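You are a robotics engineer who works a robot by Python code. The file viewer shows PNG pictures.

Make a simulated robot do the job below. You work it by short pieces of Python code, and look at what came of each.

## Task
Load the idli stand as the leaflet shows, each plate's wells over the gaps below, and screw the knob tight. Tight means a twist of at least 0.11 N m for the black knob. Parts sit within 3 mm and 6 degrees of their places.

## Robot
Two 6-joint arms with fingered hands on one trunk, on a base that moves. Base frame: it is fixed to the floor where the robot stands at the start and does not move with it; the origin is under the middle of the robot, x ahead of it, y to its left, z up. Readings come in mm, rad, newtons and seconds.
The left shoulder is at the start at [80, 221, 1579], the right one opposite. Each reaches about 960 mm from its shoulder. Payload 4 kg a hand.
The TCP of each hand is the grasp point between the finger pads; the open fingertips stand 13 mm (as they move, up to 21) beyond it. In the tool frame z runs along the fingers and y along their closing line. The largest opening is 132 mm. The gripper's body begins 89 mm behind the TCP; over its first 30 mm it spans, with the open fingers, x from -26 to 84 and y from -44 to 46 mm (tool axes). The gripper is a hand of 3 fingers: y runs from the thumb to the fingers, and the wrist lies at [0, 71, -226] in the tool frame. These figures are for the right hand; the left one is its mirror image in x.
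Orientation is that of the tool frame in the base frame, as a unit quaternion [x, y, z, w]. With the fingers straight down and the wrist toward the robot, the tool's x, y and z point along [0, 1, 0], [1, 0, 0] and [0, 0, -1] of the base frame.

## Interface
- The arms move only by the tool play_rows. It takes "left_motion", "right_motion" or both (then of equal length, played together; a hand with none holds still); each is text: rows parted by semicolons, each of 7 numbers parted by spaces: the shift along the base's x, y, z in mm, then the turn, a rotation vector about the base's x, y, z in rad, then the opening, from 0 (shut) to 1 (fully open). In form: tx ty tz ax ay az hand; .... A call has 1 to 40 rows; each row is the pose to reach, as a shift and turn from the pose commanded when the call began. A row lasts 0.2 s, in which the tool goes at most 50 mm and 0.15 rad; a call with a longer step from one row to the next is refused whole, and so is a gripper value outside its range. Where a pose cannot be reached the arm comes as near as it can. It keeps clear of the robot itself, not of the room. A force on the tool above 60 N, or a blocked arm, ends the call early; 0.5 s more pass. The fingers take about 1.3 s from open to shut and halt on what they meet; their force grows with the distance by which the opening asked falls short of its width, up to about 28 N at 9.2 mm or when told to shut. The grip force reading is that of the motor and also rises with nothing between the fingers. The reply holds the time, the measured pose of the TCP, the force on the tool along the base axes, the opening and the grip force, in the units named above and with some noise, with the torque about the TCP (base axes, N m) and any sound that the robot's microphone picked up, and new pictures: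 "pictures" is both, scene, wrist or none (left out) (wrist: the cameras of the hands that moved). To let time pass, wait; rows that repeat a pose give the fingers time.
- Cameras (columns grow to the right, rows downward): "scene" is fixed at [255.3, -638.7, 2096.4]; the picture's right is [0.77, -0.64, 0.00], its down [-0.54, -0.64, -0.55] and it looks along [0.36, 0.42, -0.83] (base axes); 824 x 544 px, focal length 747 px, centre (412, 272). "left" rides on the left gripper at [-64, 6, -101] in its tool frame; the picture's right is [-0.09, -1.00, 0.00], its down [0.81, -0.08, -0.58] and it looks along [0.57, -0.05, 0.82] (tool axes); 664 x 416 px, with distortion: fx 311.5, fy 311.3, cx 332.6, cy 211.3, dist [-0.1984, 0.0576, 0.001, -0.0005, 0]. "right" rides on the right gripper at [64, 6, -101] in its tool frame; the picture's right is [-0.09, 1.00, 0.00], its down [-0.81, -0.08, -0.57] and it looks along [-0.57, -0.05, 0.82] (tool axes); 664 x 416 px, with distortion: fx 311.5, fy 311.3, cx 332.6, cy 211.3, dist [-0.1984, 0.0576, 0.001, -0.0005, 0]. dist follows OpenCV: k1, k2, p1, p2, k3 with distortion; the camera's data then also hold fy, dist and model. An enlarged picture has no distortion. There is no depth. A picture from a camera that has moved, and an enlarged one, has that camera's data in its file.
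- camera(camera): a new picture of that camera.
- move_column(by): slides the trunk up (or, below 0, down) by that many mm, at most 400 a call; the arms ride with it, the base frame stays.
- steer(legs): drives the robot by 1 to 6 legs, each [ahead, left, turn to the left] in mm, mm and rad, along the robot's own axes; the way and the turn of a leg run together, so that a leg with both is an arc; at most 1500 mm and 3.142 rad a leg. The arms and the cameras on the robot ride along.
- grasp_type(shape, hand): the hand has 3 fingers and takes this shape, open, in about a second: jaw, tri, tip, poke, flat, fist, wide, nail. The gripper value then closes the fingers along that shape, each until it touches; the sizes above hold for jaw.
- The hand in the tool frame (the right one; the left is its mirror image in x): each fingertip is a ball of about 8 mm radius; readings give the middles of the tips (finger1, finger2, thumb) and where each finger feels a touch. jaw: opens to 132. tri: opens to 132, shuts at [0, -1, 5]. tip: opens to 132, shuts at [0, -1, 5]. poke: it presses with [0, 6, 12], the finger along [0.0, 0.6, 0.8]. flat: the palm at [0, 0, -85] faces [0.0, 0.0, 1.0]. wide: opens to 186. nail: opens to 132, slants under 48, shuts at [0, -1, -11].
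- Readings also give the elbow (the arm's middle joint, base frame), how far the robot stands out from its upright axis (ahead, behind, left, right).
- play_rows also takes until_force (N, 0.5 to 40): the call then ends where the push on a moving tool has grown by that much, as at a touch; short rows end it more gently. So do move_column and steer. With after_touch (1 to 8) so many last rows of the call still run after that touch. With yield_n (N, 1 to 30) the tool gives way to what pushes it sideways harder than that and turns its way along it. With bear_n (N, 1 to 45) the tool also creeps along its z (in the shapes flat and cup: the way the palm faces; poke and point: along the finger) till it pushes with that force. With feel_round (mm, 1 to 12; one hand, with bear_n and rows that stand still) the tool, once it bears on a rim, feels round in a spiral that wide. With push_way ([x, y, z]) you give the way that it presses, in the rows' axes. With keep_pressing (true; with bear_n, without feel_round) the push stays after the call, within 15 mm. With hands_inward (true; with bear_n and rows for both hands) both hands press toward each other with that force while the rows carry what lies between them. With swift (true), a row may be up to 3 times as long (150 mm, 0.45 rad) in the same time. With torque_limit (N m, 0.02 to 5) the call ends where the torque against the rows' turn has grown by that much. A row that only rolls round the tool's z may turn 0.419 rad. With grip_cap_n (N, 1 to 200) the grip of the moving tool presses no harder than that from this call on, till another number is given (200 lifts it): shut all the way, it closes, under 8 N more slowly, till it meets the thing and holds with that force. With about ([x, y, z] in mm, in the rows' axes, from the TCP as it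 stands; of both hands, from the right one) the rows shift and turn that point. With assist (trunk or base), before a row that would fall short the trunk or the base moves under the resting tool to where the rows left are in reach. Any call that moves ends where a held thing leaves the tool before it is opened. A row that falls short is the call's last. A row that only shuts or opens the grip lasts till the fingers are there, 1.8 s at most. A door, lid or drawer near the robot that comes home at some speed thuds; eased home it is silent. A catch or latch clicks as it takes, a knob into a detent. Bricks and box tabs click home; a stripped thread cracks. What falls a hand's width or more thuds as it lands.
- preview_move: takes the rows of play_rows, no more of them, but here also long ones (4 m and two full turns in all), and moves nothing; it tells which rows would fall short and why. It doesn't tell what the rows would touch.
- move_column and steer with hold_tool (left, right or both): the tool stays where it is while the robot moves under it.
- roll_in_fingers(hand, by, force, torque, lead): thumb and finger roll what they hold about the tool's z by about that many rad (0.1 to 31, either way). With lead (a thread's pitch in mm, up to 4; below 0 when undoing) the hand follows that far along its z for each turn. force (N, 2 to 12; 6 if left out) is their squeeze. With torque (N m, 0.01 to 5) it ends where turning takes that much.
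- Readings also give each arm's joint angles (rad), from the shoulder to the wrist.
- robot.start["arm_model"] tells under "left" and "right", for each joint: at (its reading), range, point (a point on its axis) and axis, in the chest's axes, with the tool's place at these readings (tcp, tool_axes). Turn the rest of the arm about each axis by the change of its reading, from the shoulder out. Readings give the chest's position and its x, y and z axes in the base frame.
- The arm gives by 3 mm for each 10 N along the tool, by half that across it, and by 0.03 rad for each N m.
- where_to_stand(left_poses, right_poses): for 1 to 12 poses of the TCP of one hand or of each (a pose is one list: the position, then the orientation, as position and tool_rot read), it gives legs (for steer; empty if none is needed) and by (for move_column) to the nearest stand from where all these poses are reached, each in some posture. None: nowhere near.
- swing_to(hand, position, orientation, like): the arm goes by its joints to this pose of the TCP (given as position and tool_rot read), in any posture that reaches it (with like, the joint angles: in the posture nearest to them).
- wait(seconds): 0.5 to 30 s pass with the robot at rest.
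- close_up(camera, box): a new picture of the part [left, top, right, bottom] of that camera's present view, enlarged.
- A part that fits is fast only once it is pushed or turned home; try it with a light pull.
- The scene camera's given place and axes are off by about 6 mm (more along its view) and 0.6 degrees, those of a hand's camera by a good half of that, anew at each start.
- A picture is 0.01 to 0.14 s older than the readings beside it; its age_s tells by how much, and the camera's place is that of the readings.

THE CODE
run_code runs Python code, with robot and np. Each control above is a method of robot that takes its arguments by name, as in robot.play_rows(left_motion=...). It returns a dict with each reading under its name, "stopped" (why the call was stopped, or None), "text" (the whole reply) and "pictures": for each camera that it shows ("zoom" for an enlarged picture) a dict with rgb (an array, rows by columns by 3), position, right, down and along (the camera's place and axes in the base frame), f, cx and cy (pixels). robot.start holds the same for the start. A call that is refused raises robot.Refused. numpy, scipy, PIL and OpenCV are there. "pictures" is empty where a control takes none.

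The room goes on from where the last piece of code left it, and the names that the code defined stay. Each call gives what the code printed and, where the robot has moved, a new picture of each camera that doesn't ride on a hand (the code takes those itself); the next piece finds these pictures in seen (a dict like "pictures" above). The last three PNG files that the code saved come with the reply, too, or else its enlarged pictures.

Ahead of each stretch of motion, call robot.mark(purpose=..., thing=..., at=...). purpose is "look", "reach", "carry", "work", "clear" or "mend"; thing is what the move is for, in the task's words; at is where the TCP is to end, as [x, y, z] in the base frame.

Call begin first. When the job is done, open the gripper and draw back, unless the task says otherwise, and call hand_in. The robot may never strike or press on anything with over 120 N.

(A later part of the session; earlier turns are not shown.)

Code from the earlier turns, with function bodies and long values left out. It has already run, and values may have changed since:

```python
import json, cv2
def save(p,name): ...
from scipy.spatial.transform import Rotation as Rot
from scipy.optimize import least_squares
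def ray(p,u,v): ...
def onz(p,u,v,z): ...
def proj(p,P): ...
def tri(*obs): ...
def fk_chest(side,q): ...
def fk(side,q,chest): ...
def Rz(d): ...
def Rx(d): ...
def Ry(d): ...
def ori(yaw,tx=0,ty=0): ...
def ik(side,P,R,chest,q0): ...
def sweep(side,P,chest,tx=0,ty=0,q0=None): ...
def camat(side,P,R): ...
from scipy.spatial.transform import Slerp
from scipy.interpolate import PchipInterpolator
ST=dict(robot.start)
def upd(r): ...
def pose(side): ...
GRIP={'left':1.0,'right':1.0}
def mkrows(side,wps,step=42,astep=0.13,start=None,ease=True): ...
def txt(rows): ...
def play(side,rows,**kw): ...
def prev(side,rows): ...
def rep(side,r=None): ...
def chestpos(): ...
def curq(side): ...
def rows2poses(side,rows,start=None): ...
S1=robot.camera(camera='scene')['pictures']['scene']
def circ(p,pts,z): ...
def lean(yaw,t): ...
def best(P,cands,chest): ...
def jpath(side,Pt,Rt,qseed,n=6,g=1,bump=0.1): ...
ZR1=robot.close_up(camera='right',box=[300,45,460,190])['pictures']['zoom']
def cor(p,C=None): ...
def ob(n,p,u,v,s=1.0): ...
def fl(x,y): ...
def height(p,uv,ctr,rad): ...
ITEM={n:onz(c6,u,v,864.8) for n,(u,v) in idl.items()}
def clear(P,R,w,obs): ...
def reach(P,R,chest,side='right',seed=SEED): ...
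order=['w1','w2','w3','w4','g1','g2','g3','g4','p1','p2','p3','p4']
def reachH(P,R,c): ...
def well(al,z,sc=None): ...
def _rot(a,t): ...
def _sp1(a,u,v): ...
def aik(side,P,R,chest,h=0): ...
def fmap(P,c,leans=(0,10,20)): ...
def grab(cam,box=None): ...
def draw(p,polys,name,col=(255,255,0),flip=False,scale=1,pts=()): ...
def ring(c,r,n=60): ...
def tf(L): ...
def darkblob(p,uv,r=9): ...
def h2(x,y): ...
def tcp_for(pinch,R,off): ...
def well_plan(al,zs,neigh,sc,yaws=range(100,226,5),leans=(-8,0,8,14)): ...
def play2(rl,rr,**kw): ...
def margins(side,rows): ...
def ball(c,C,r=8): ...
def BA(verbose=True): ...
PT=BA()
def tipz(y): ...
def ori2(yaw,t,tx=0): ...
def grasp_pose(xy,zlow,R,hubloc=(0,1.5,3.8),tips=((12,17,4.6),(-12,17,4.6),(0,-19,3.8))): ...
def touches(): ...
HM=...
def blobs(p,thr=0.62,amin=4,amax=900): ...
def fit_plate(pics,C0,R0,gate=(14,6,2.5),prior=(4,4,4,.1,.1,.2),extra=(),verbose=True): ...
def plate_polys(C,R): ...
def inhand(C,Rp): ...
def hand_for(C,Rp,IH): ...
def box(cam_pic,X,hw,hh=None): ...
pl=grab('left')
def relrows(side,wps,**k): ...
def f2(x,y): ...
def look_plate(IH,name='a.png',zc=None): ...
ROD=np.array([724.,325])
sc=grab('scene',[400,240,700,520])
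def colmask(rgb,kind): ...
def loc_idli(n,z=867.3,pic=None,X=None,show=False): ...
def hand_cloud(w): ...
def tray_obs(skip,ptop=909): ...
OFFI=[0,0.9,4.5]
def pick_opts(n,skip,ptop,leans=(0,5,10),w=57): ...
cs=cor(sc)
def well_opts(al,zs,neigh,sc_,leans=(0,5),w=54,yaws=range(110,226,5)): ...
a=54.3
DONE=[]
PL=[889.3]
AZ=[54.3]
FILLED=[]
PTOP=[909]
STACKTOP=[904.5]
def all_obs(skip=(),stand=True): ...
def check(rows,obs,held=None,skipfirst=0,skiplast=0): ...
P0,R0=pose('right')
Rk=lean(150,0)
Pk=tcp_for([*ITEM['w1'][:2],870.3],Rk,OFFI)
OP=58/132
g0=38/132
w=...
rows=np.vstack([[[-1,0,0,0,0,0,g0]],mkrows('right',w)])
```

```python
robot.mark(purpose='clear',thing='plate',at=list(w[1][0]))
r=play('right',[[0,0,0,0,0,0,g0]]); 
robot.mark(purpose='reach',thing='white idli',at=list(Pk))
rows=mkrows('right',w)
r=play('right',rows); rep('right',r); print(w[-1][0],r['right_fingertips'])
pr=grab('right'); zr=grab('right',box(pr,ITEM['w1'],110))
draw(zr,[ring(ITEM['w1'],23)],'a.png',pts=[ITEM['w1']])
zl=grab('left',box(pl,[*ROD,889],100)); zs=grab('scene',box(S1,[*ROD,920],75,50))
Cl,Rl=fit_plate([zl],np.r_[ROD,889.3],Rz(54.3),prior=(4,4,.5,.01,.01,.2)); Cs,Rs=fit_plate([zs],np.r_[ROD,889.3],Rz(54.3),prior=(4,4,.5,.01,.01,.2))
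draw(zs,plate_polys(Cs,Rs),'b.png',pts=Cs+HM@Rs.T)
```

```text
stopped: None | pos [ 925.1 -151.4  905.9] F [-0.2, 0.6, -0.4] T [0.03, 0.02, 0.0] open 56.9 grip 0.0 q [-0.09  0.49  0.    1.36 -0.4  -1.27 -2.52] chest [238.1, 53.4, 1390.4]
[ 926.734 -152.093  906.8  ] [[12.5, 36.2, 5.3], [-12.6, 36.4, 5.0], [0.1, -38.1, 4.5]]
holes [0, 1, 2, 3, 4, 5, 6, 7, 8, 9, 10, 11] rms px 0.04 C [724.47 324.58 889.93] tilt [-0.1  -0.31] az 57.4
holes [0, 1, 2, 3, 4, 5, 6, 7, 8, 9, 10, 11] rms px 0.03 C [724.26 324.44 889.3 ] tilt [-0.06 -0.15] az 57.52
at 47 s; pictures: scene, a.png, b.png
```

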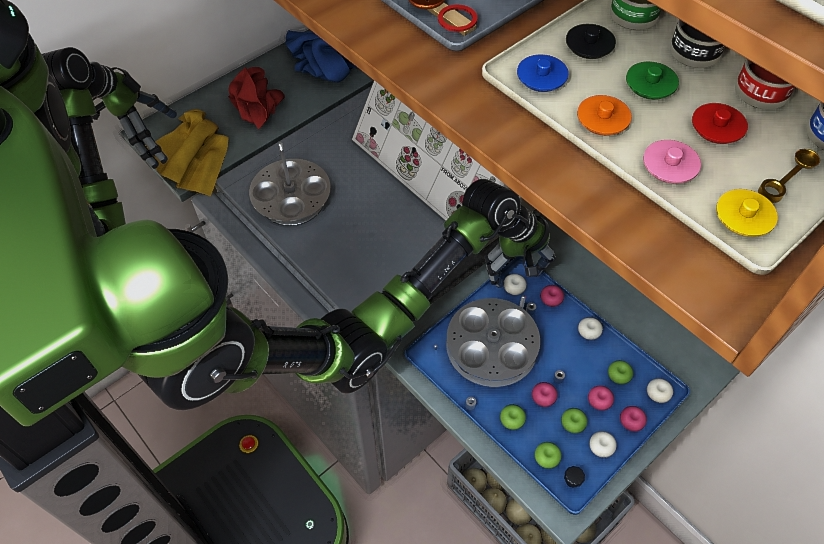

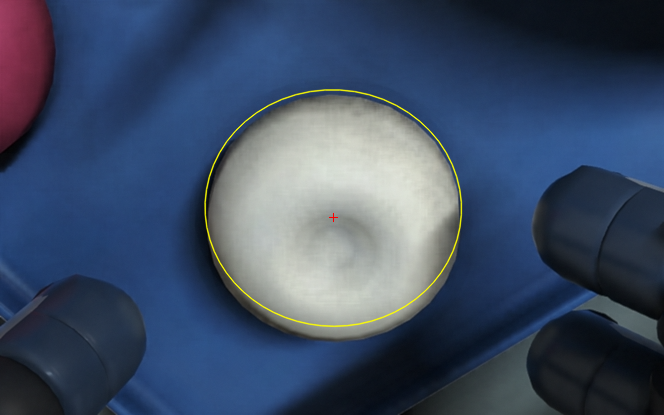

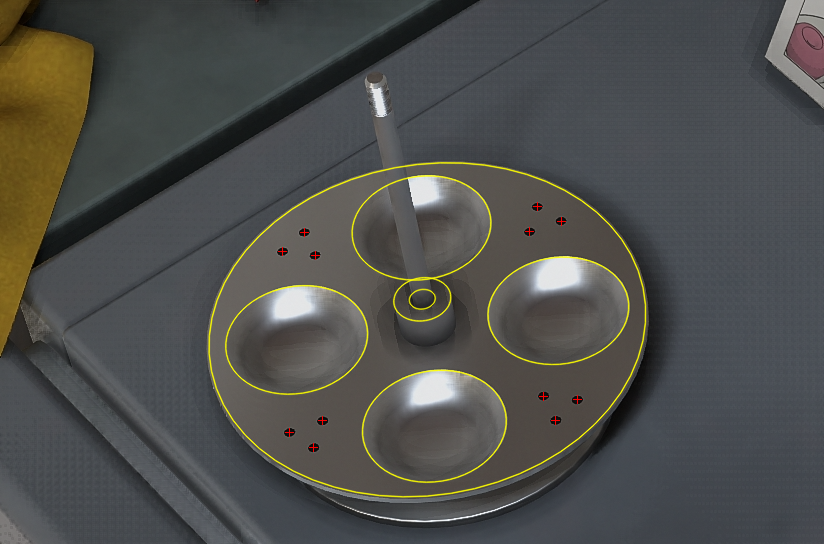

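```python
ROD=np.array([724.35,324.5]); AZ[0]=57.45; PL[0]=889.5
CMD={'right':(w[-1][0].copy(),w[-1][1].copy())}
LOG=[]
def go(wps,pre=None,post=None,base=None,step=42,astep=0.13,ease=True,quiet=False,**kw):
    b=base or CMD['right']
    rows=mkrows('right',wps,step=step,astep=astep,start=b,ease=ease)
    if pre is not None: rows=np.vstack([np.r_[np.zeros(6),pre],rows]) 
    if post is not None: rows=np.vstack([rows,np.r_[rows[-1][:6],post]])
    r=play('right',rows,**kw)
    if r['stopped']: CMD['right']=pose('right')
    else: CMD['right']=(np.array(wps[-1][0],float),wps[-1][1])
    P,R=pose('right'); e=P-CMD['right'][0]; er=np.degrees(Rot.from_matrix(R@CMD['right'][1].T).as_rotvec()); LOG.append((P,e,er))
    if not quiet: rep('right',r); print('   err',e.round(1),er.round(2))
    return r
r=go([(Pk+[0,0,12],Rk,OP),(Pk,Rk,OP)],post=0,step=16,grip_cap_n=4); touches(); print(r['right_fingertips'])
zr=grab('right',[200,90,470,260]); save(zr,'a.png')
```

```text
stopped: None | pos [ 925.7 -152.   873.8] F [-0.3, 0.2, -0.4] T [0.01, -0.02, 0.04] open 38.1 grip 4.1 q [-0.09  0.48  0.    1.28 -0.41 -1.19 -2.48] chest [238.1, 53.4, 1390.4]
   err [-1.   0.1 -1. ] [0.08 0.31 0.  ]
  tip [ 896. -149.  869.] normal down deg 6
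  tip [ 907.5 -127.4  868.9] normal down deg 7
  tip [ 949.  -165.1  870.1] normal down deg 10
[[12.3, 27.2, 5.0], [-12.2, 28.0, 5.0], [-0.3, -26.8, 3.6]]
at 49 s; pictures: scene, a.png
```

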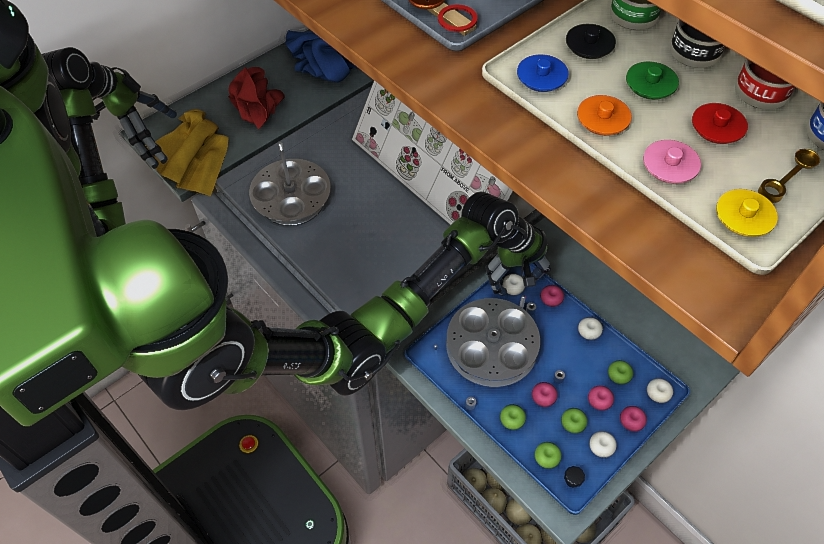

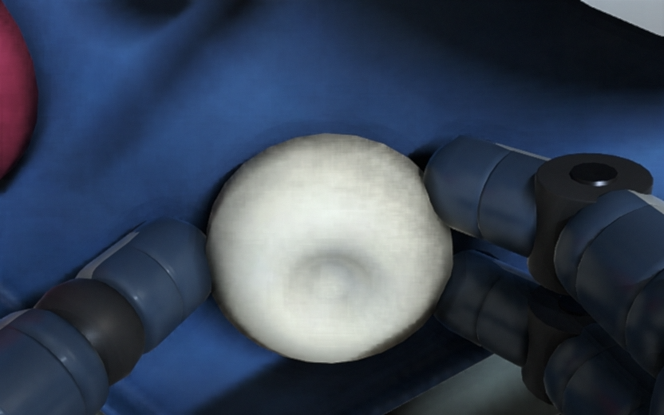

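```python
def idli_off():
    T=np.array(ST['right_fingertips'],float); A=np.c_[2*T[:,:2],np.ones(3)]; s=np.linalg.solve(A,(T[:,:2]**2).sum(1))
    return np.array([0.5*s[0],s[1],T[:,2].mean()])
def held_idli(off): 
    pts=np.array([[off[0]+10*np.cos(t),off[1]+10*np.sin(t),off[2]+3.5] for t in np.arange(8)*np.pi/4]); return (44,pts,13.5)
off=idli_off(); print(off)
DONE.append('w1')
Rw=lean(183,0); Pw=tcp_for(well(AZ[0],PL[0]+11.5,ROD),Rw,off); print(Pw)
w=[(Pk+[0,2,30],Rk,0),(Pk+[-15,50,95],lean(153,0),0),([820,130,1040],lean(175,0),0),([Pw[0]+12,Pw[1]-70,1064],Rw,0),(Pw+[0,-4,1056-Pw[2]],Rw,0),(Pw+[0,0,110],Rw,0),(Pw+[0,0,22],Rw,0)]
rows=mkrows('right',w,start=CMD['right']); out,mg=check(rows,all_obs(),held=held_idli(off))
```

```text
[-0.396  1.785  4.533]
[753.593 367.187 905.533]
19 rows; clear [20, 29, 54, 56, 58, 66, 84, 101, 117, 133, 118, 81, 46, 24, 19, 12, 17, 14, 10] 
  margin [0.49, 0.45, 0.44, 0.42, 0.4, 0.39, 0.39, 0.38, 0.37, 0.36, 0.35, 0.36, 0.37, 0.41, 0.46, 0.54, 0.52, 0.4, 0.34]
at 49 s; pictures: none, as the robot has not moved
```

```python
robot.mark(purpose='carry',thing='white idli',at=list(Pw))
r=go(w); touches()
pr=grab('right'); P,R=pose('right'); off=idli_off()
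C,Rp=np.r_[ROD,PL[0]],Rz(AZ[0])
draw(pr,plate_polys(C,Rp)+[ring(P+R@(off+[0,0,2.7]),23)],'a.png',pts=C+HM@Rp.T,scale=2)
zl=grab('left',box(pl,[*ROD,930],110)); draw(zl,[ring(P+R@(off+[0,0,2.7]),23)],'b.png',scale=2,flip=True)
print(P+R@off,well(AZ[0],0,ROD))
```

```text
stopped: None | pos [752.7 367.7 926.2] F [0.1, -0.4, -0.9] T [0.0, 0.01, -0.02] open 35.7 grip 2.5 q [-0.97  0.82  0.    0.84 -0.57 -1.24 -2.15] chest [238.5, 55.6, 1390.1]
   err [-0.9  0.5 -1.3] [0.   0.   0.16]
  tip [727.9 354.3 921.1] normal down deg 11
  tip [725.1 378.  920.7] normal down deg 10
  tip [781.1 368.8 920.3] normal down deg -5
[752.446 368.458 920.7  ] [751.79  367.489   0.   ]
at 53 s; pictures: scene, a.png, b.png
```

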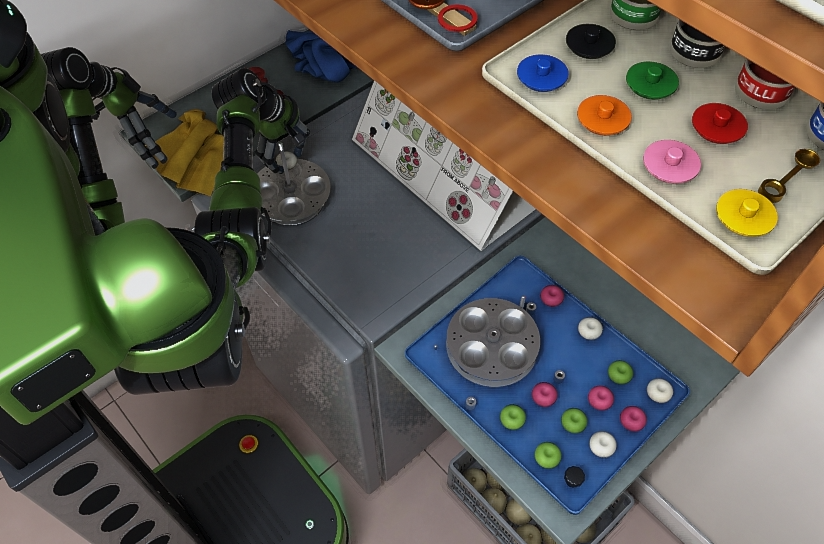

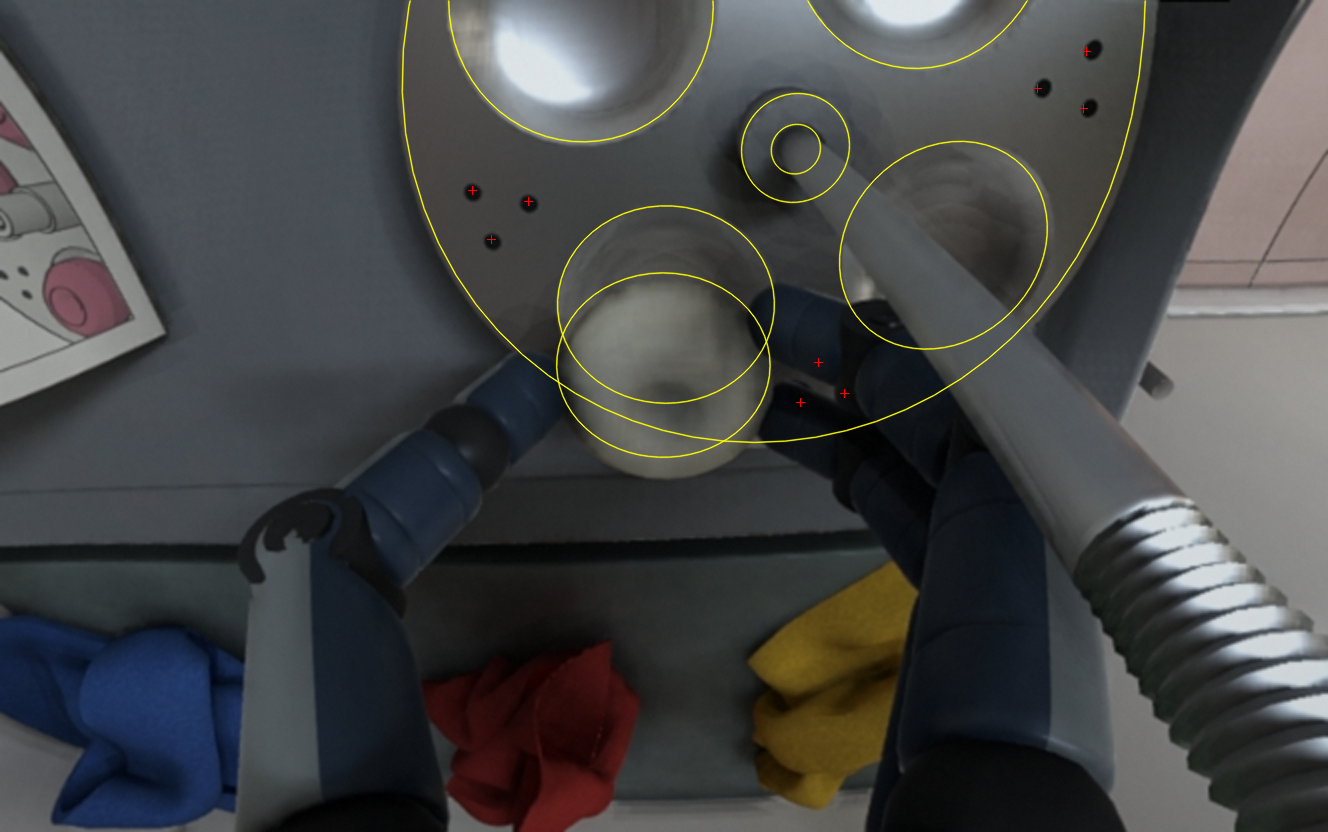

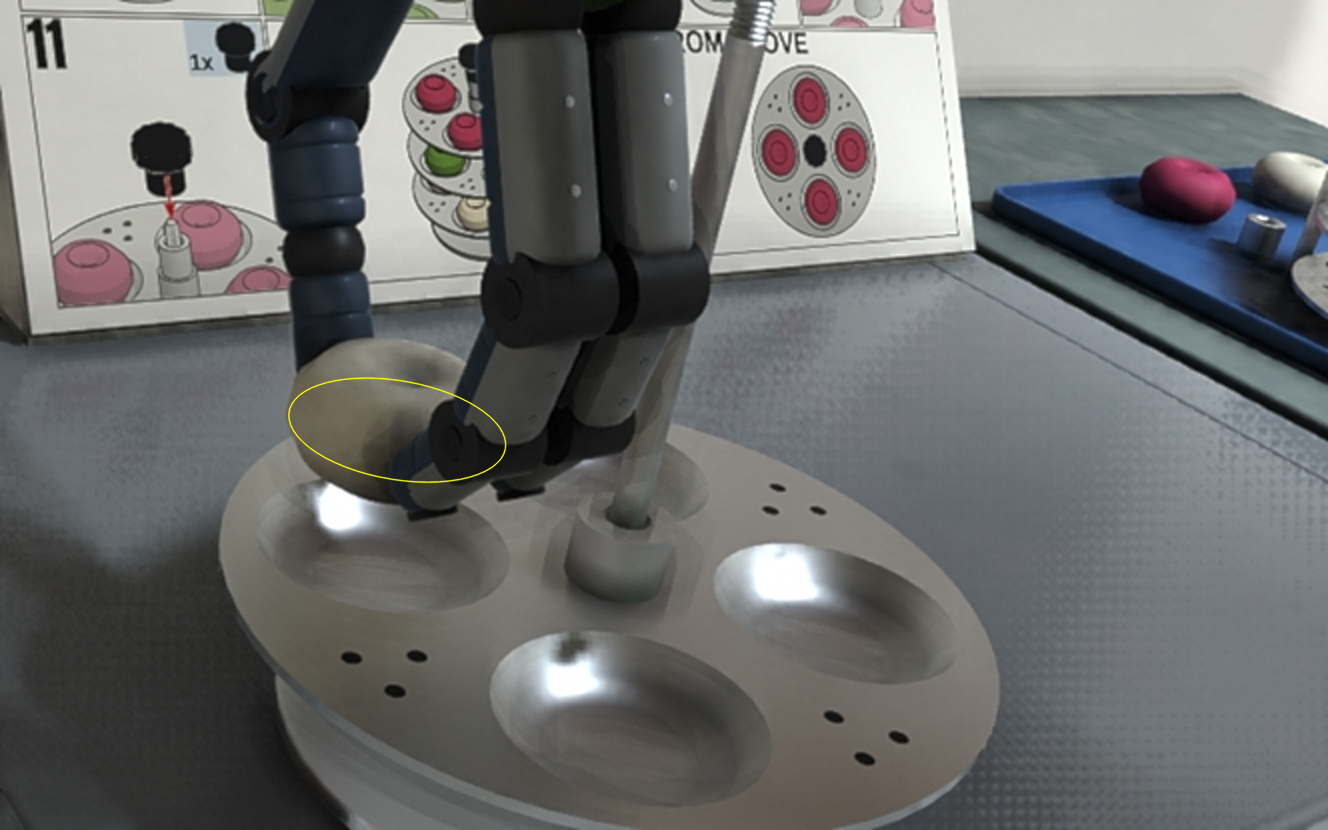

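```python
ZTH=grab('right',[500,220,664,416]); save(ZTH,'c.png')
Pw2=Pw+[-0.5,-1.3,1.3]
r=go([(Pw2+[0,0,8],Rw,0),(Pw2,Rw,0)],step=10,until_force=2.5); touches()
r=play('right',[[0,0,0,0,0,0,53/132]]); rep('right',r)
pr=grab('right'); Xw=well(AZ[0],893.5,ROD)
draw(pr,plate_polys(C,Rp)+[ring(Xw,23)],'a.png',pts=C+HM@Rp.T,scale=2)
zl=grab('left',box(pl,[*ROD,910],100)); draw(zl,[ring(Xw,23)],'b.png',scale=2,flip=True)
```

```text
stopped: None | pos [751.9 366.7 904.9] F [-0.7, -0.1, -1.3] T [0.0, 0.01, 0.05] open 35.8 grip 3.0 q [-0.97  0.82  0.    0.78 -0.58 -1.19 -2.12] chest [238.5, 55.7, 1390.1]
   err [-1.2  0.8 -1.9] [0.   0.   0.16]
  tip [727.1 353.3 899.8] normal down deg 0
  tip [724.3 377.  899.4] normal down deg 9
  tip [780.3 367.8 899. ] normal down deg -8
stopped: None | pos [751.5 366.2 904.9] F [0.4, 0.5, 0.1] T [0.01, 0.0, -0.02] open 52.1 grip 0.1 q [-0.97  0.82  0.    0.78 -0.58 -1.19 -2.12] chest [238.5, 55.6, 1390.1]
at 57 s; pictures: scene, c.png, a.png, b.png
```

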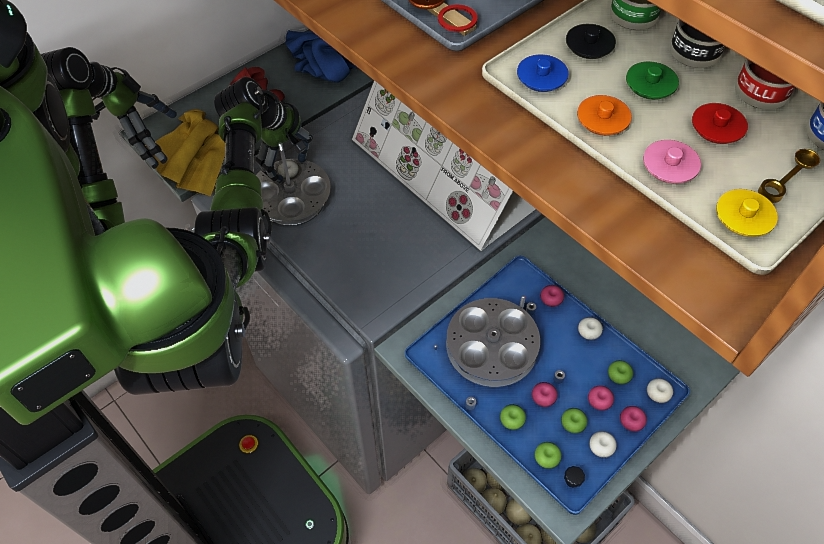

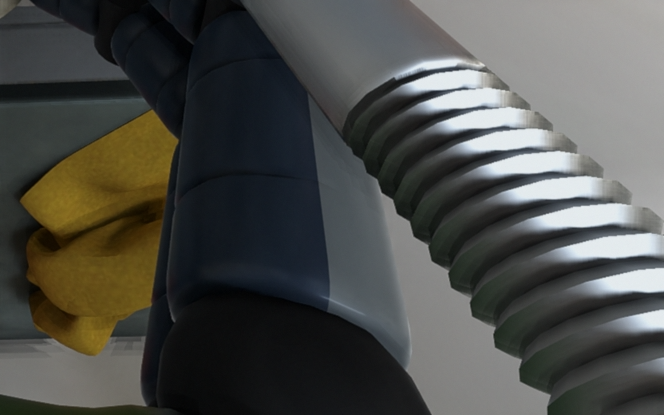

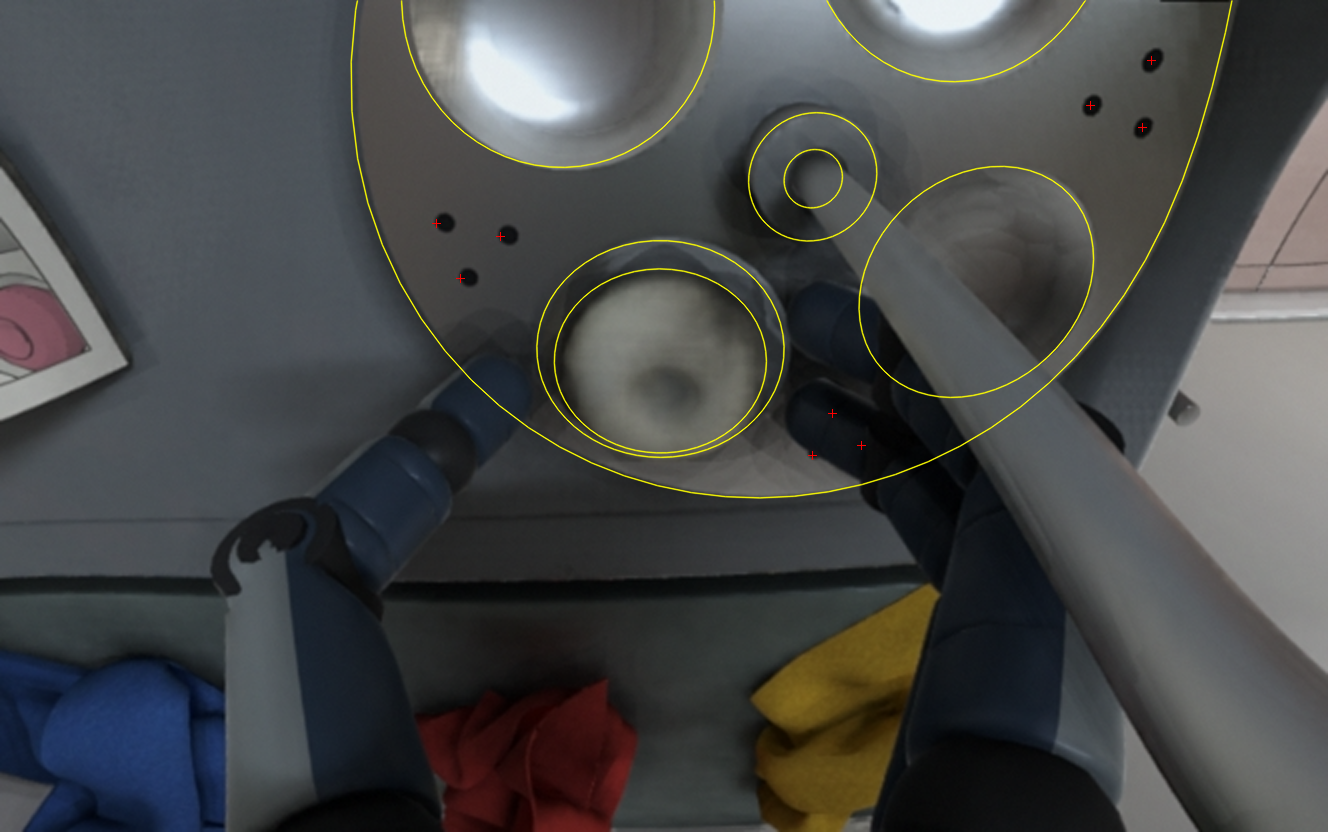

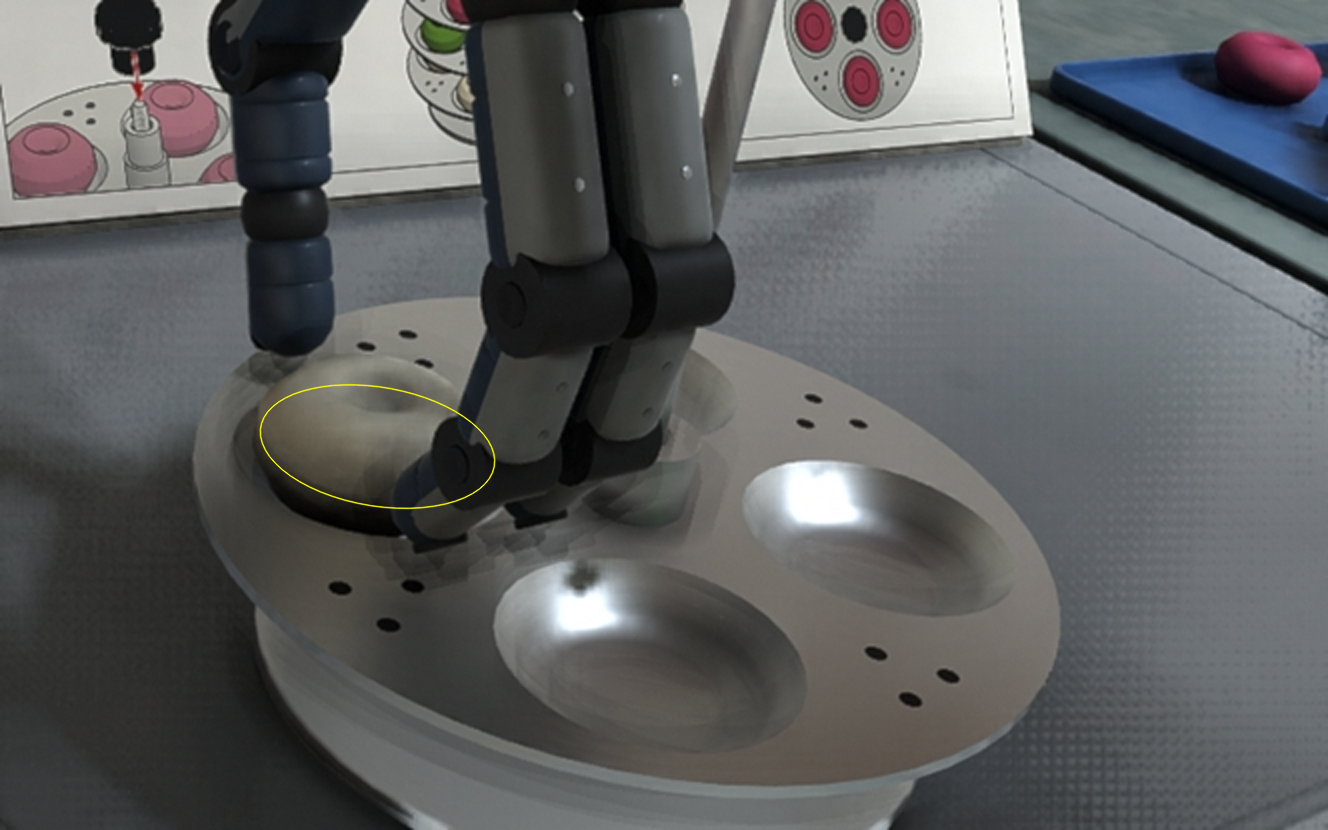

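```python
FILLED.append((*well(AZ[0],0,ROD)[:2],PL[0]))
CMD['right']=(CMD['right'][0]+[-1,0.5,-1.4],CMD['right'][1])
def leave_wps(over,g):
    P0,R0=CMD['right']
    if over:
        return [(P0+[0,0,25],R0,g),(np.r_[P0[:2],max(P0[2]+40,1010)],R0,g),(np.r_[P0[0]+2,P0[1]-6,1056],R0,g),(np.r_[max(P0[0]+25,745),ROD[1]-50,1060],R0,g)]
    return [(P0+[0,0,22],R0,g),(P0+[8,-28,55],R0,g)]
def pick_plan(n,yaw,t,lead,zt=871.3):
    Rk=lean(yaw,t); Pk=tcp_for([*ITEM[n][:2],zt],Rk,[0,1.3,4.7]); z0=lead[-1][0][2]
    zm=max(985,min(z0,1030)); w=list(lead)+[([815,30,zm],lean(158,t/2),OP)]
    if Pk[1]<-300: w.append(([(Pk[0]*2+815)/3,Pk[1]+130,972],lean((yaw*2+140)/3 if yaw<140 else yaw,t),OP))
    w+=[(Pk+[0,8,60],Rk,OP),(Pk+[0,0,26],Rk,OP),(Pk,Rk,OP)]
    return w,Pk,Rk
X,s=loc_idli('w2'); print(X-ITEM['w2'],s)
w,Pk,Rk=pick_plan('w2',112,0,leave_wps(True,53/132))
rows=mkrows('right',w,start=CMD['right']); out,mg=check(rows,all_obs())
```

```text
[0.007 0.004 0.   ] (np.float64(41.7), np.float64(46.7))
24 rows; clear [5, 13, 16, 15, 14, 19, 36, 70, 106, 141, 149, 141, 130, 115, 105, 93, 63, 48, 33, 24, 30, 42, 13, 7] 
  margin [0.38, 0.51, 0.57, 0.49, 0.44, 0.41, 0.37, 0.33, 0.3, 0.28, 0.27, 0.27, 0.27, 0.28, 0.3, 0.32, 0.35, 0.38, 0.42, 0.48, 0.54, 0.55, 0.39, 0.32]
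at 57 s; pictures: 129_zoom.png
```

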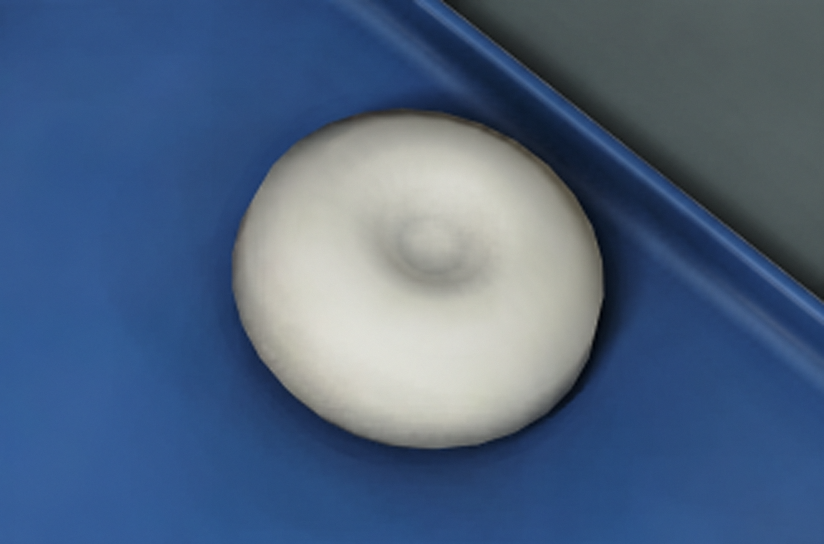

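```python
def mkrows(side,wps,step=44,astep=0.135,start=None,ease=True):
    P0,R0=start if start is not None else pose(side)
    Ps=[P0]+[np.array(w[0],float) for w in wps]; Rs=[R0]+[w[1] for w in wps]; G=[GRIP[side]]+[w[2] for w in wps]
    s=[0]
    for i in range(1,len(Ps)):
        s.append(s[-1]+max(np.linalg.norm(Ps[i]-Ps[i-1])/step,Rot.from_matrix(Rs[i]@Rs[i-1].T).magnitude()/astep,0.05))
    s=np.array(s); f=PchipInterpolator(s,np.array(Ps),axis=0)
    sl=Slerp(s,Rot.from_matrix(np.array(Rs)))
    tt=np.linspace(0,s[-1],1500); PP=f(tt); RR=sl(tt)
    dl=np.linalg.norm(np.diff(PP,axis=0),axis=1); L=np.cumsum(dl)
    st=np.minimum(step,np.minimum(11+0.45*L,7+0.33*(L[-1]-L))) if ease else step
    d=np.maximum(dl/st,(RR[1:]*RR[:-1].inv()).magnitude()/astep)+1e-7
    c=np.r_[0,np.cumsum(d)]; n=max(1,int(np.ceil(c[-1])))
    t=np.clip(np.interp(np.arange(1,n+1)/n*c[-1],c,tt),0,s[-1])
    return np.c_[f(t)-P0,(sl(t)*Rot.from_matrix(R0).inv()).as_rotvec(),np.interp(t,s,G)]
def stand_state(zs_i=-1,name='b.png',idlis=True):
    z=PL[zs_i]; zl=grab('left',box(pl,[*ROD,z],100)); zs=grab('scene',box(S1,[*ROD,z+10],66,44))
    C,Rp=fit_plate([zl,zs],np.r_[ROD,z],Rz(AZ[zs_i]),prior=(4,4,2,.05,.05,.2))
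    draw(zs,plate_polys(C,Rp)[:1]+plate_polys(C,Rp)[3:],name,pts=[C+Rp@[51*np.cos(k*np.pi/2),51*np.sin(k*np.pi/2),15] for k in range(4)])
    return C,Rp,zs,zl
rows=mkrows('right',w,start=CMD['right']); out,mg=check(rows,all_obs())
if min(out)>=2 and min(mg)>0.02:
    robot.mark(purpose='reach',thing='white idli',at=list(Pk))
    r=go(w,post=0,step=44,astep=.135,grip_cap_n=4); touches(); DONE.append('w2')
    C,Rp,zs,zl=stand_state(); zr=grab('right',[200,90,470,260]); save(zr,'a.png')
```

```text
26 rows; clear [4, 8, 14, 16, 12, 18, 22, 51, 88, 126, 151, 142, 132, 116, 105, 91, 60, 48, 27, 24, 38, 40, 25, 13, 8, 7] 
  margin [0.35, 0.43, 0.53, 0.56, 0.47, 0.43, 0.4, 0.35, 0.31, 0.29, 0.27, 0.27, 0.27, 0.28, 0.3, 0.32, 0.35, 0.38, 0.43, 0.5, 0.56, 0.54, 0.46, 0.4, 0.35, 0.32]
stopped: None | pos [ 962.9 -319.1  876.1] F [-0.1, 0.5, 0.0] T [-0.01, 0.0, -0.05] open 36.4 grip 4.4 q [ 0.14  0.75  0.    0.82 -0.63 -1.24 -1.99] chest [238.5, 52.6, 1390.7]
   err [-0.8 -2.1  0.1] [-0.16  0.2   0.15]
  tip [ 941.6 -299.   870.9] normal down deg 2
  tip [ 963.7 -287.8  870.9] normal down deg 7
  tip [ 972.5 -343.5  871.6] normal down deg 5
holes [0, 1, 2, 3, 4, 5, 6, 7, 8, 9, 10, 11, 3, 4, 5, 6, 7, 8, 9, 10, 11] rms px 1.2 C [724.65 324.74 889.83] tilt [ 0.02 -0.61] az 57.44
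at 64 s; pictures: scene, b.png, a.png
```

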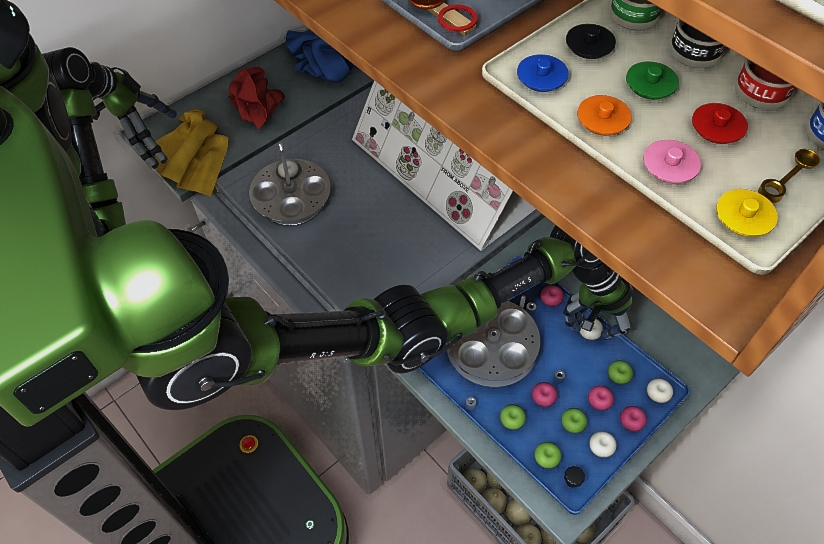

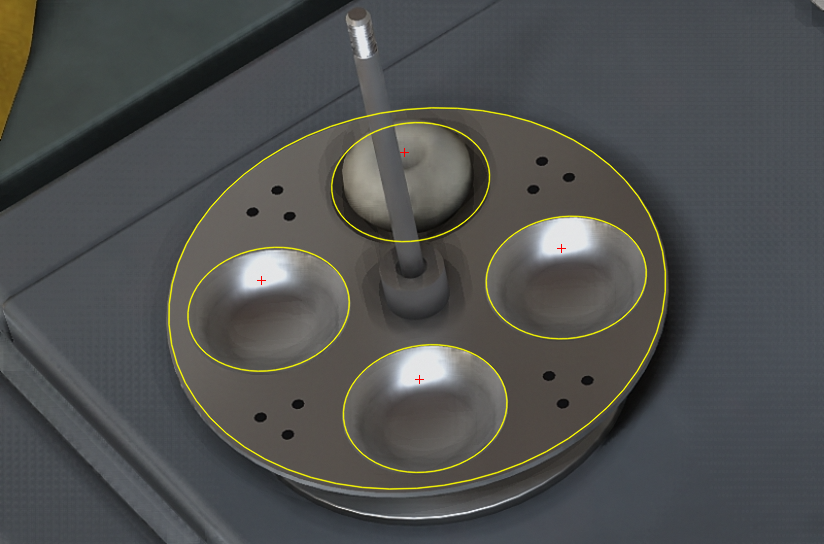

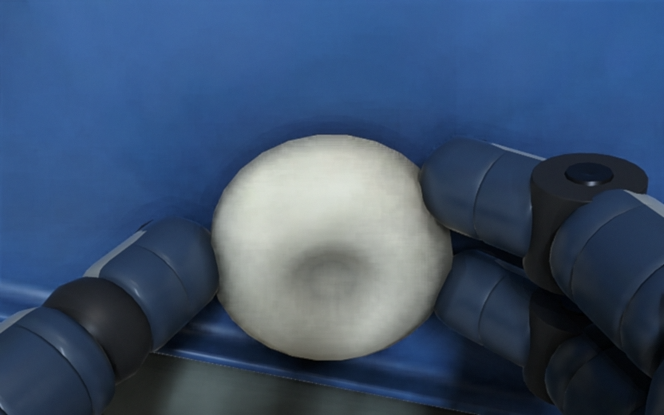

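```python
def fit_idli(pics,kind,X0,sig=(3,3,1.0),A=9.6,Bm=13.4,verbose=True,flipname=None):
    """fit a rounded disc (ring A, tube Bm), axis vertical, to the outlines"""
    data=[]
    for p in pics:
        c=cor(p); m=colmask(cv2.GaussianBlur(p['rgb'],(0,0),1.0),kind).astype('uint8'); m=cv2.morphologyEx(m,cv2.MORPH_OPEN,np.ones((5,5)))
        nn,lab=cv2.connectedComponents(m); uv=proj(c,X0); l=lab[int(uv[1]),int(uv[0])]
        if l==0: continue
        cnt=max(cv2.findContours((lab==l).astype('uint8'),cv2.RETR_EXTERNAL,cv2.CHAIN_APPROX_NONE)[0],key=len)[::5,0].astype(float)
        D=np.array([ray(c,u,v)[1] for u,v in cnt]); data.append((c['position'],D))
    t=np.linspace(0,2*np.pi,72,endpoint=False); ringp=np.c_[A*np.cos(t),A*np.sin(t),0*t]
    def f(x):
        out=[]
        for o,D in data:
            V=X0+x[:3]+ringp-o; al=D@V.T; out.append((np.sqrt(np.maximum((V**2).sum(1)[None]-al**2,0)).min(1)-Bm-x[3])/0.4)
        return np.r_[np.concatenate(out)*.5,x[:3]/sig,x[3]/.3]
    s=least_squares(f,np.zeros(4),loss='cauchy',f_scale=.7)
    if verbose: print('idli',(X0+s.x[:3]).round(1),'d',s.x.round(1),'inliers',round(float((np.abs(s.fun[:-4])<1).mean()),2))
    return X0+s.x[:3]
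def held_off(kind):
    P,R=pose('right'); o=idli_off(); zr=grab('right',[200,90,470,260]); X0=P+R@o; X0[2]=867.0
    X=fit_idli([zr],kind,X0,sig=(3,3,.1)); oc=R.T@(X-P); print('tips',o.round(1),'camera',oc.round(1)); return oc,o
oc,o=held_off('w')
def place_plan(k,yaw,t,oc,o,lev=-1,over=True,via=None):
    P0,R0=CMD['right']; al=AZ[lev]+90*k; Rw=lean(yaw,t); zs=PL[lev]
    tipslow=max((Rw@np.array(x))[2]*-1 for x in ST['right_fingertips'])
    Pw=tcp_for(well(al,0,ROD),Rw,oc); Pw[2]=zs+11.3+tipslow
    y0=np.degrees(np.arctan2(R0[1,1],R0[0,1]))%360
    w=[(P0+[0,1,26],R0,0),(P0+[-4,12,62],R0,0)]
    if P0[1]<-300: w.append(([(P0[0]*2+815)/3,P0[1]+130,975],lean((y0*2+140)/3 if y0<140 else y0,t),0))
    if over:
        w+=[([805,40,1025],lean(165,t),0),([Pw[0]+14,ROD[1]-60,1062],Rw,0),(np.r_[Pw[0]+1,Pw[1]-5,1057],Rw,0),(np.r_[Pw[:2],max(1012,Pw[2]+25)],Rw,0),(Pw,Rw,0)]
    else:
        w+=[([805,30,max(985,zs+70)],lean(160,t),0)]+[(Pw+v,Rw,0) for v in (via or [[14,-60,62]])]+[(Pw+[0,-3,30],Rw,0),(Pw,Rw,0)]
    return w,Pw,Rw
w,Pw,Rw=place_plan(1,211,0,oc,o); rows=mkrows('right',w,start=CMD['right']); out,mg=check(rows,all_obs(),held=held_idli(o))
w,Pw,Rw=place_plan(1,211,0,oc,o,over=False,via=[[0,-150,75],[-14,-55,62]]); rows=mkrows('right',w,start=CMD['right']); out,mg=check(rows,all_obs(),held=held_idli(o))
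```

```text
idli [ 965.6 -317.6  867. ] d [ 2.4 -0.9  0.  -0.7] inliers 0.88
tips [-1.2  2.1  4.9] camera [-3.2  0.4  9.1]
27 rows; clear [31, 38, 48, 48, 28, 27, 31, 55, 87, 102, 111, 129, 148, 166, 158, 123, 89, 56, 26, 22, 19, 22, 23, 15, 10, 2, -5] 
  margin [0.37, 0.46, 0.58, 0.51, 0.45, 0.39, 0.37, 0.35, 0.34, 0.32, 0.31, 0.31, 0.3, 0.3, 0.27, 0.23, 0.18, 0.13, 0.15, 0.21, 0.25, 0.28, 0.3, 0.32, 0.33, 0.34, 0.34]
26 rows; clear [31, 39, 48, 48, 30, 28, 31, 54, 78, 94, 101, 118, 135, 152, 133, 116, 99, 84, 65, 25, 2, 2, 12, 9, 3, -5] 
  margin [0.37, 0.46, 0.58, 0.5, 0.44, 0.39, 0.37, 0.36, 0.36, 0.36, 0.36, 0.37, 0.39, 0.38, 0.31, 0.25, 0.18, 0.12, 0.13, 0.19, 0.25, 0.28, 0.31, 0.33, 0.34, 0.34]
at 64 s; pictures: 135_zoom.png
```

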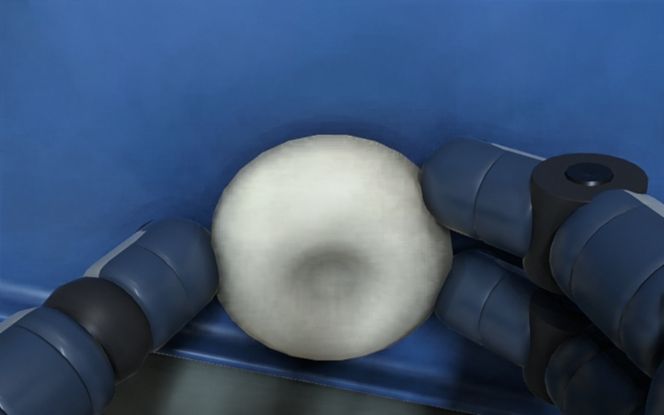

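```python
def idli_off():
    T=np.array(ST['right_fingertips'],float); A=np.c_[2*T[:,:2],np.ones(3)]; s=np.linalg.solve(A,(T[:,:2]**2).sum(1))
    return np.array([s[0],s[1],T[:,2].mean()])
def held_off(kind):
    P,R=pose('right'); o=idli_off(); zr=grab('right',[200,90,470,260]); X0=P+R@o; X0[2]=867.5
    X=fit_idli([zr],kind,X0,sig=(3,3,.1),A=9.3,Bm=13.1); oc=R.T@(X-P); print('tips',o.round(1),'camera',oc.round(1))
    oc[0]=.7*oc[0]+.3*o[0]; oc[1]=.5*oc[1]+.5*o[1]; return oc,o
def place(kind,k,yaw,t,over=True,via=None,lev=-1,minclear=4):
    oc,o=held_off(kind); w,Pw,Rw=place_plan(k,yaw,t,oc,o,lev,over,via)
    obs=[x for x in all_obs() if not(x[2]==86 and abs(x[1]-ROD[1])<1)]
    rows=mkrows('right',w,start=CMD['right']); out,mg=check(rows,obs,held=held_idli(o))
    if min(out)<minclear or min(mg)<0.02: print('NOT MOVED'); return False
    robot.mark(purpose='carry',thing={'w':'white','g':'green','p':'pink'}[kind]+' idli',at=list(Pw))
    r=go(w,step=44,astep=.135); touches()
    if r['stopped']: return False
    P,R=pose('right'); e=(P+R@oc)[:2]-well(AZ[lev]+90*k,0,ROD)[:2]; print('off well',e.round(1))
    if np.linalg.norm(e)>2.5: return False
    play('right',[[0,0,0,0,0,0,53/132]]); FILLED.append((*well(AZ[lev]+90*k,0,ROD)[:2],PL[lev]))
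    pr=grab('right'); draw(pr,plate_polys(np.r_[ROD,PL[lev]],Rz(AZ[lev]))[3:]+[ring(well(AZ[lev]+90*k,PL[lev]+4,ROD),23)],'a.png')
    return True
ok=place('w',1,211,0)
```

```text
idli [ 965.3 -317.7  867.5] d [ 1.  -1.4 -0.  -0.2] inliers 0.88
tips [-2.4  2.1  4.9] camera [-2.8  0.4  8.6]
27 rows; clear [31, 38, 48, 47, 28, 27, 32, 56, 87, 101, 111, 129, 148, 166, 157, 121, 88, 56, 26, 22, 20, 23, 24, 15, 10, 10, 10] 
  margin [0.37, 0.46, 0.58, 0.51, 0.45, 0.39, 0.37, 0.35, 0.34, 0.32, 0.31, 0.31, 0.3, 0.3, 0.27, 0.23, 0.18, 0.13, 0.15, 0.21, 0.25, 0.28, 0.3, 0.32, 0.33, 0.34, 0.34]
stopped: None | pos [684.3 351.1 905.3] F [0.6, -0.7, 0.1] T [0.0, 0.02, 0.0] open 36.3 grip 3.8 q [-1.    0.55  0.    1.25 -0.32 -1.18 -2.65] chest [237.4, 54.4, 1390.2]
   err [ 0.4  0.8 -0.7] [-0.31 -0.09 -0.08]
  tip [668.2 328.1 900.6] normal down deg 13
  tip [653.2 347.1 900.2] normal down deg 6
  tip [706.9 364.3 900.8] normal down deg 9
off well [0.5 0.8]
at 72 s; pictures: scene, a.png
```

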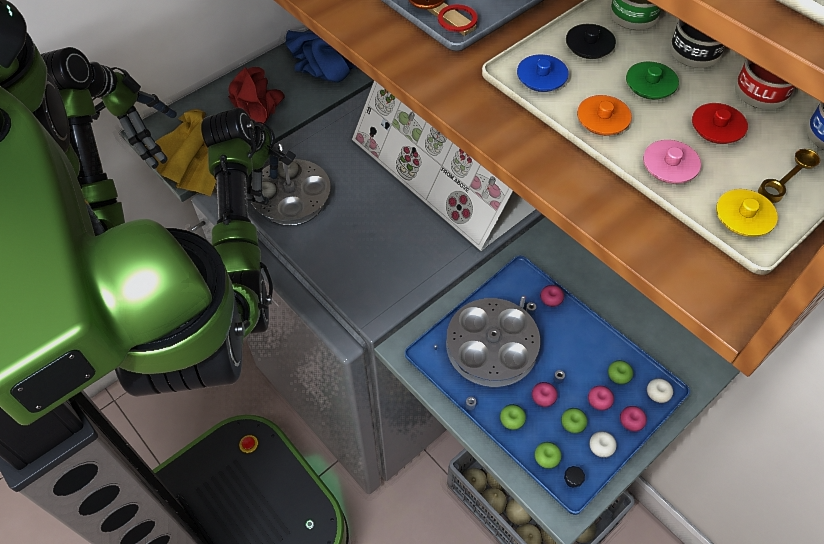

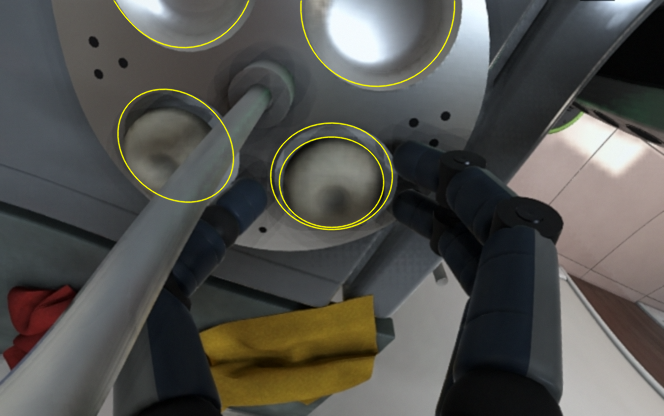

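```python
NAME={'w':'white','g':'green','p':'pink'}
def pick(n,yaw,t,lead,refine=True,minclear=2,dry=False):
    X,s=loc_idli(n)
    if X is not None:
        print('scene shift',(X-ITEM[n]).round(1),s)
        if np.linalg.norm(X-ITEM[n])>3: print('ITEM MOVED?'); return False
    w,Pk,Rk=pick_plan(n,yaw,t,lead)
    obs=[x for x in all_obs() if not(x[2]==86 and abs(x[1]-ROD[1])<1)]
    rows=mkrows('right',w,start=CMD['right']); out,mg=check(rows,obs)
    if min(out)<minclear or min(mg)<0.02 or dry: print('NOT MOVED'); return False
    robot.mark(purpose='reach',thing=NAME[n[0]]+' idli',at=list(Pk))
    if refine:
        r=go(w[:-1],step=44,astep=.135)
        if r['stopped']: return False
        pr=grab('right'); zr=grab('right',box(pr,ITEM[n],110)); X=fit_idli([zr],n[0],np.r_[ITEM[n][:2],867.5],sig=(3,3,.1),A=9.3,Bm=13.1)
        d=X-ITEM[n]; d[2]=0
        if np.linalg.norm(d)>5: print('far off'); save(zr,'a.png'); return False
        Pk=Pk+0.8*d-0.7*LOG[-1][1]
        r=go([(Pk+[0,0,12],Rk,OP),(Pk,Rk,OP)],post=0,step=14,ease=False,grip_cap_n=4)
    else: r=go(w,post=0,step=44,astep=.135,grip_cap_n=4)
    touches()
    if r['stopped'] or not 30<r['right_opening']<44: return False
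    DONE.append(n); return True
ok=pick('w3',137,5,leave_wps(True,53/132))
if ok: C,Rp,zs,zl=stand_state()
zr=grab('right',[200,90,470,260]); save(zr,'a.png')
```

```text
scene shift [ 0. -0.  0.] (np.float64(42.2), np.float64(48.3))
31 rows; clear [4, 12, 23, 33, 28, 23, 30, 59, 85, 113, 142, 154, 144, 135, 124, 115, 111, 78, 60, 59, 54, 56, 73, 72, 65, 54, 40, 24, 13, 8, 5] 
  margin [0.34, 0.32, 0.29, 0.26, 0.22, 0.16, 0.09, 0.15, 0.22, 0.28, 0.34, 0.32, 0.3, 0.29, 0.31, 0.34, 0.37, 0.4, 0.38, 0.36, 0.34, 0.33, 0.32, 0.29, 0.26, 0.24, 0.24, 0.25, 0.19, 0.15, 0.11]
stopped: None | pos [ 963.4 -486.7  902.2] F [0.3, 0.4, 0.4] T [0.02, 0.0, 0.01] open 56.4 grip 0.1 q [ 0.45  0.83  0.    0.74 -0.17 -0.88 -2.75] chest [238.1, 51.6, 1389.5]
   err [ 1.3 -1.7  0.2] [-0.08  0.09 -0.18]
idli [ 964.1 -481.9  867.5] d [2.7 1.9 0.  0.2] inliers 1.0
stopped: None | pos [ 964.7 -481.9  875.3] F [0.1, 0.5, 0.6] T [-0.02, 0.0, 0.0] open 38.0 grip 2.6 q [ 0.45  0.86  0.    0.62 -0.18 -0.79 -2.72] chest [238.3, 51.5, 1389.5]
   err [ 1.4  0.4 -0.5] [-0.13  0.2  -0.07]
  tip [ 936.2 -471.2  869.2] normal down deg 7
  tip [ 953.4 -455.1  871.6] normal down deg 10
  tip [ 985.1 -500.1  870.9] normal down deg -4
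holes [0, 1, 2, 3, 4, 5, 6, 7, 8, 9, 10, 11, 0, 1, 2, 3, 4, 5, 6, 7, 8, 9, 10, 11] rms px 0.7 C [724.6  324.87 889.51] tilt [0.16 1.17] az 57.5
at 81 s; pictures: scene, b.png, a.png
```

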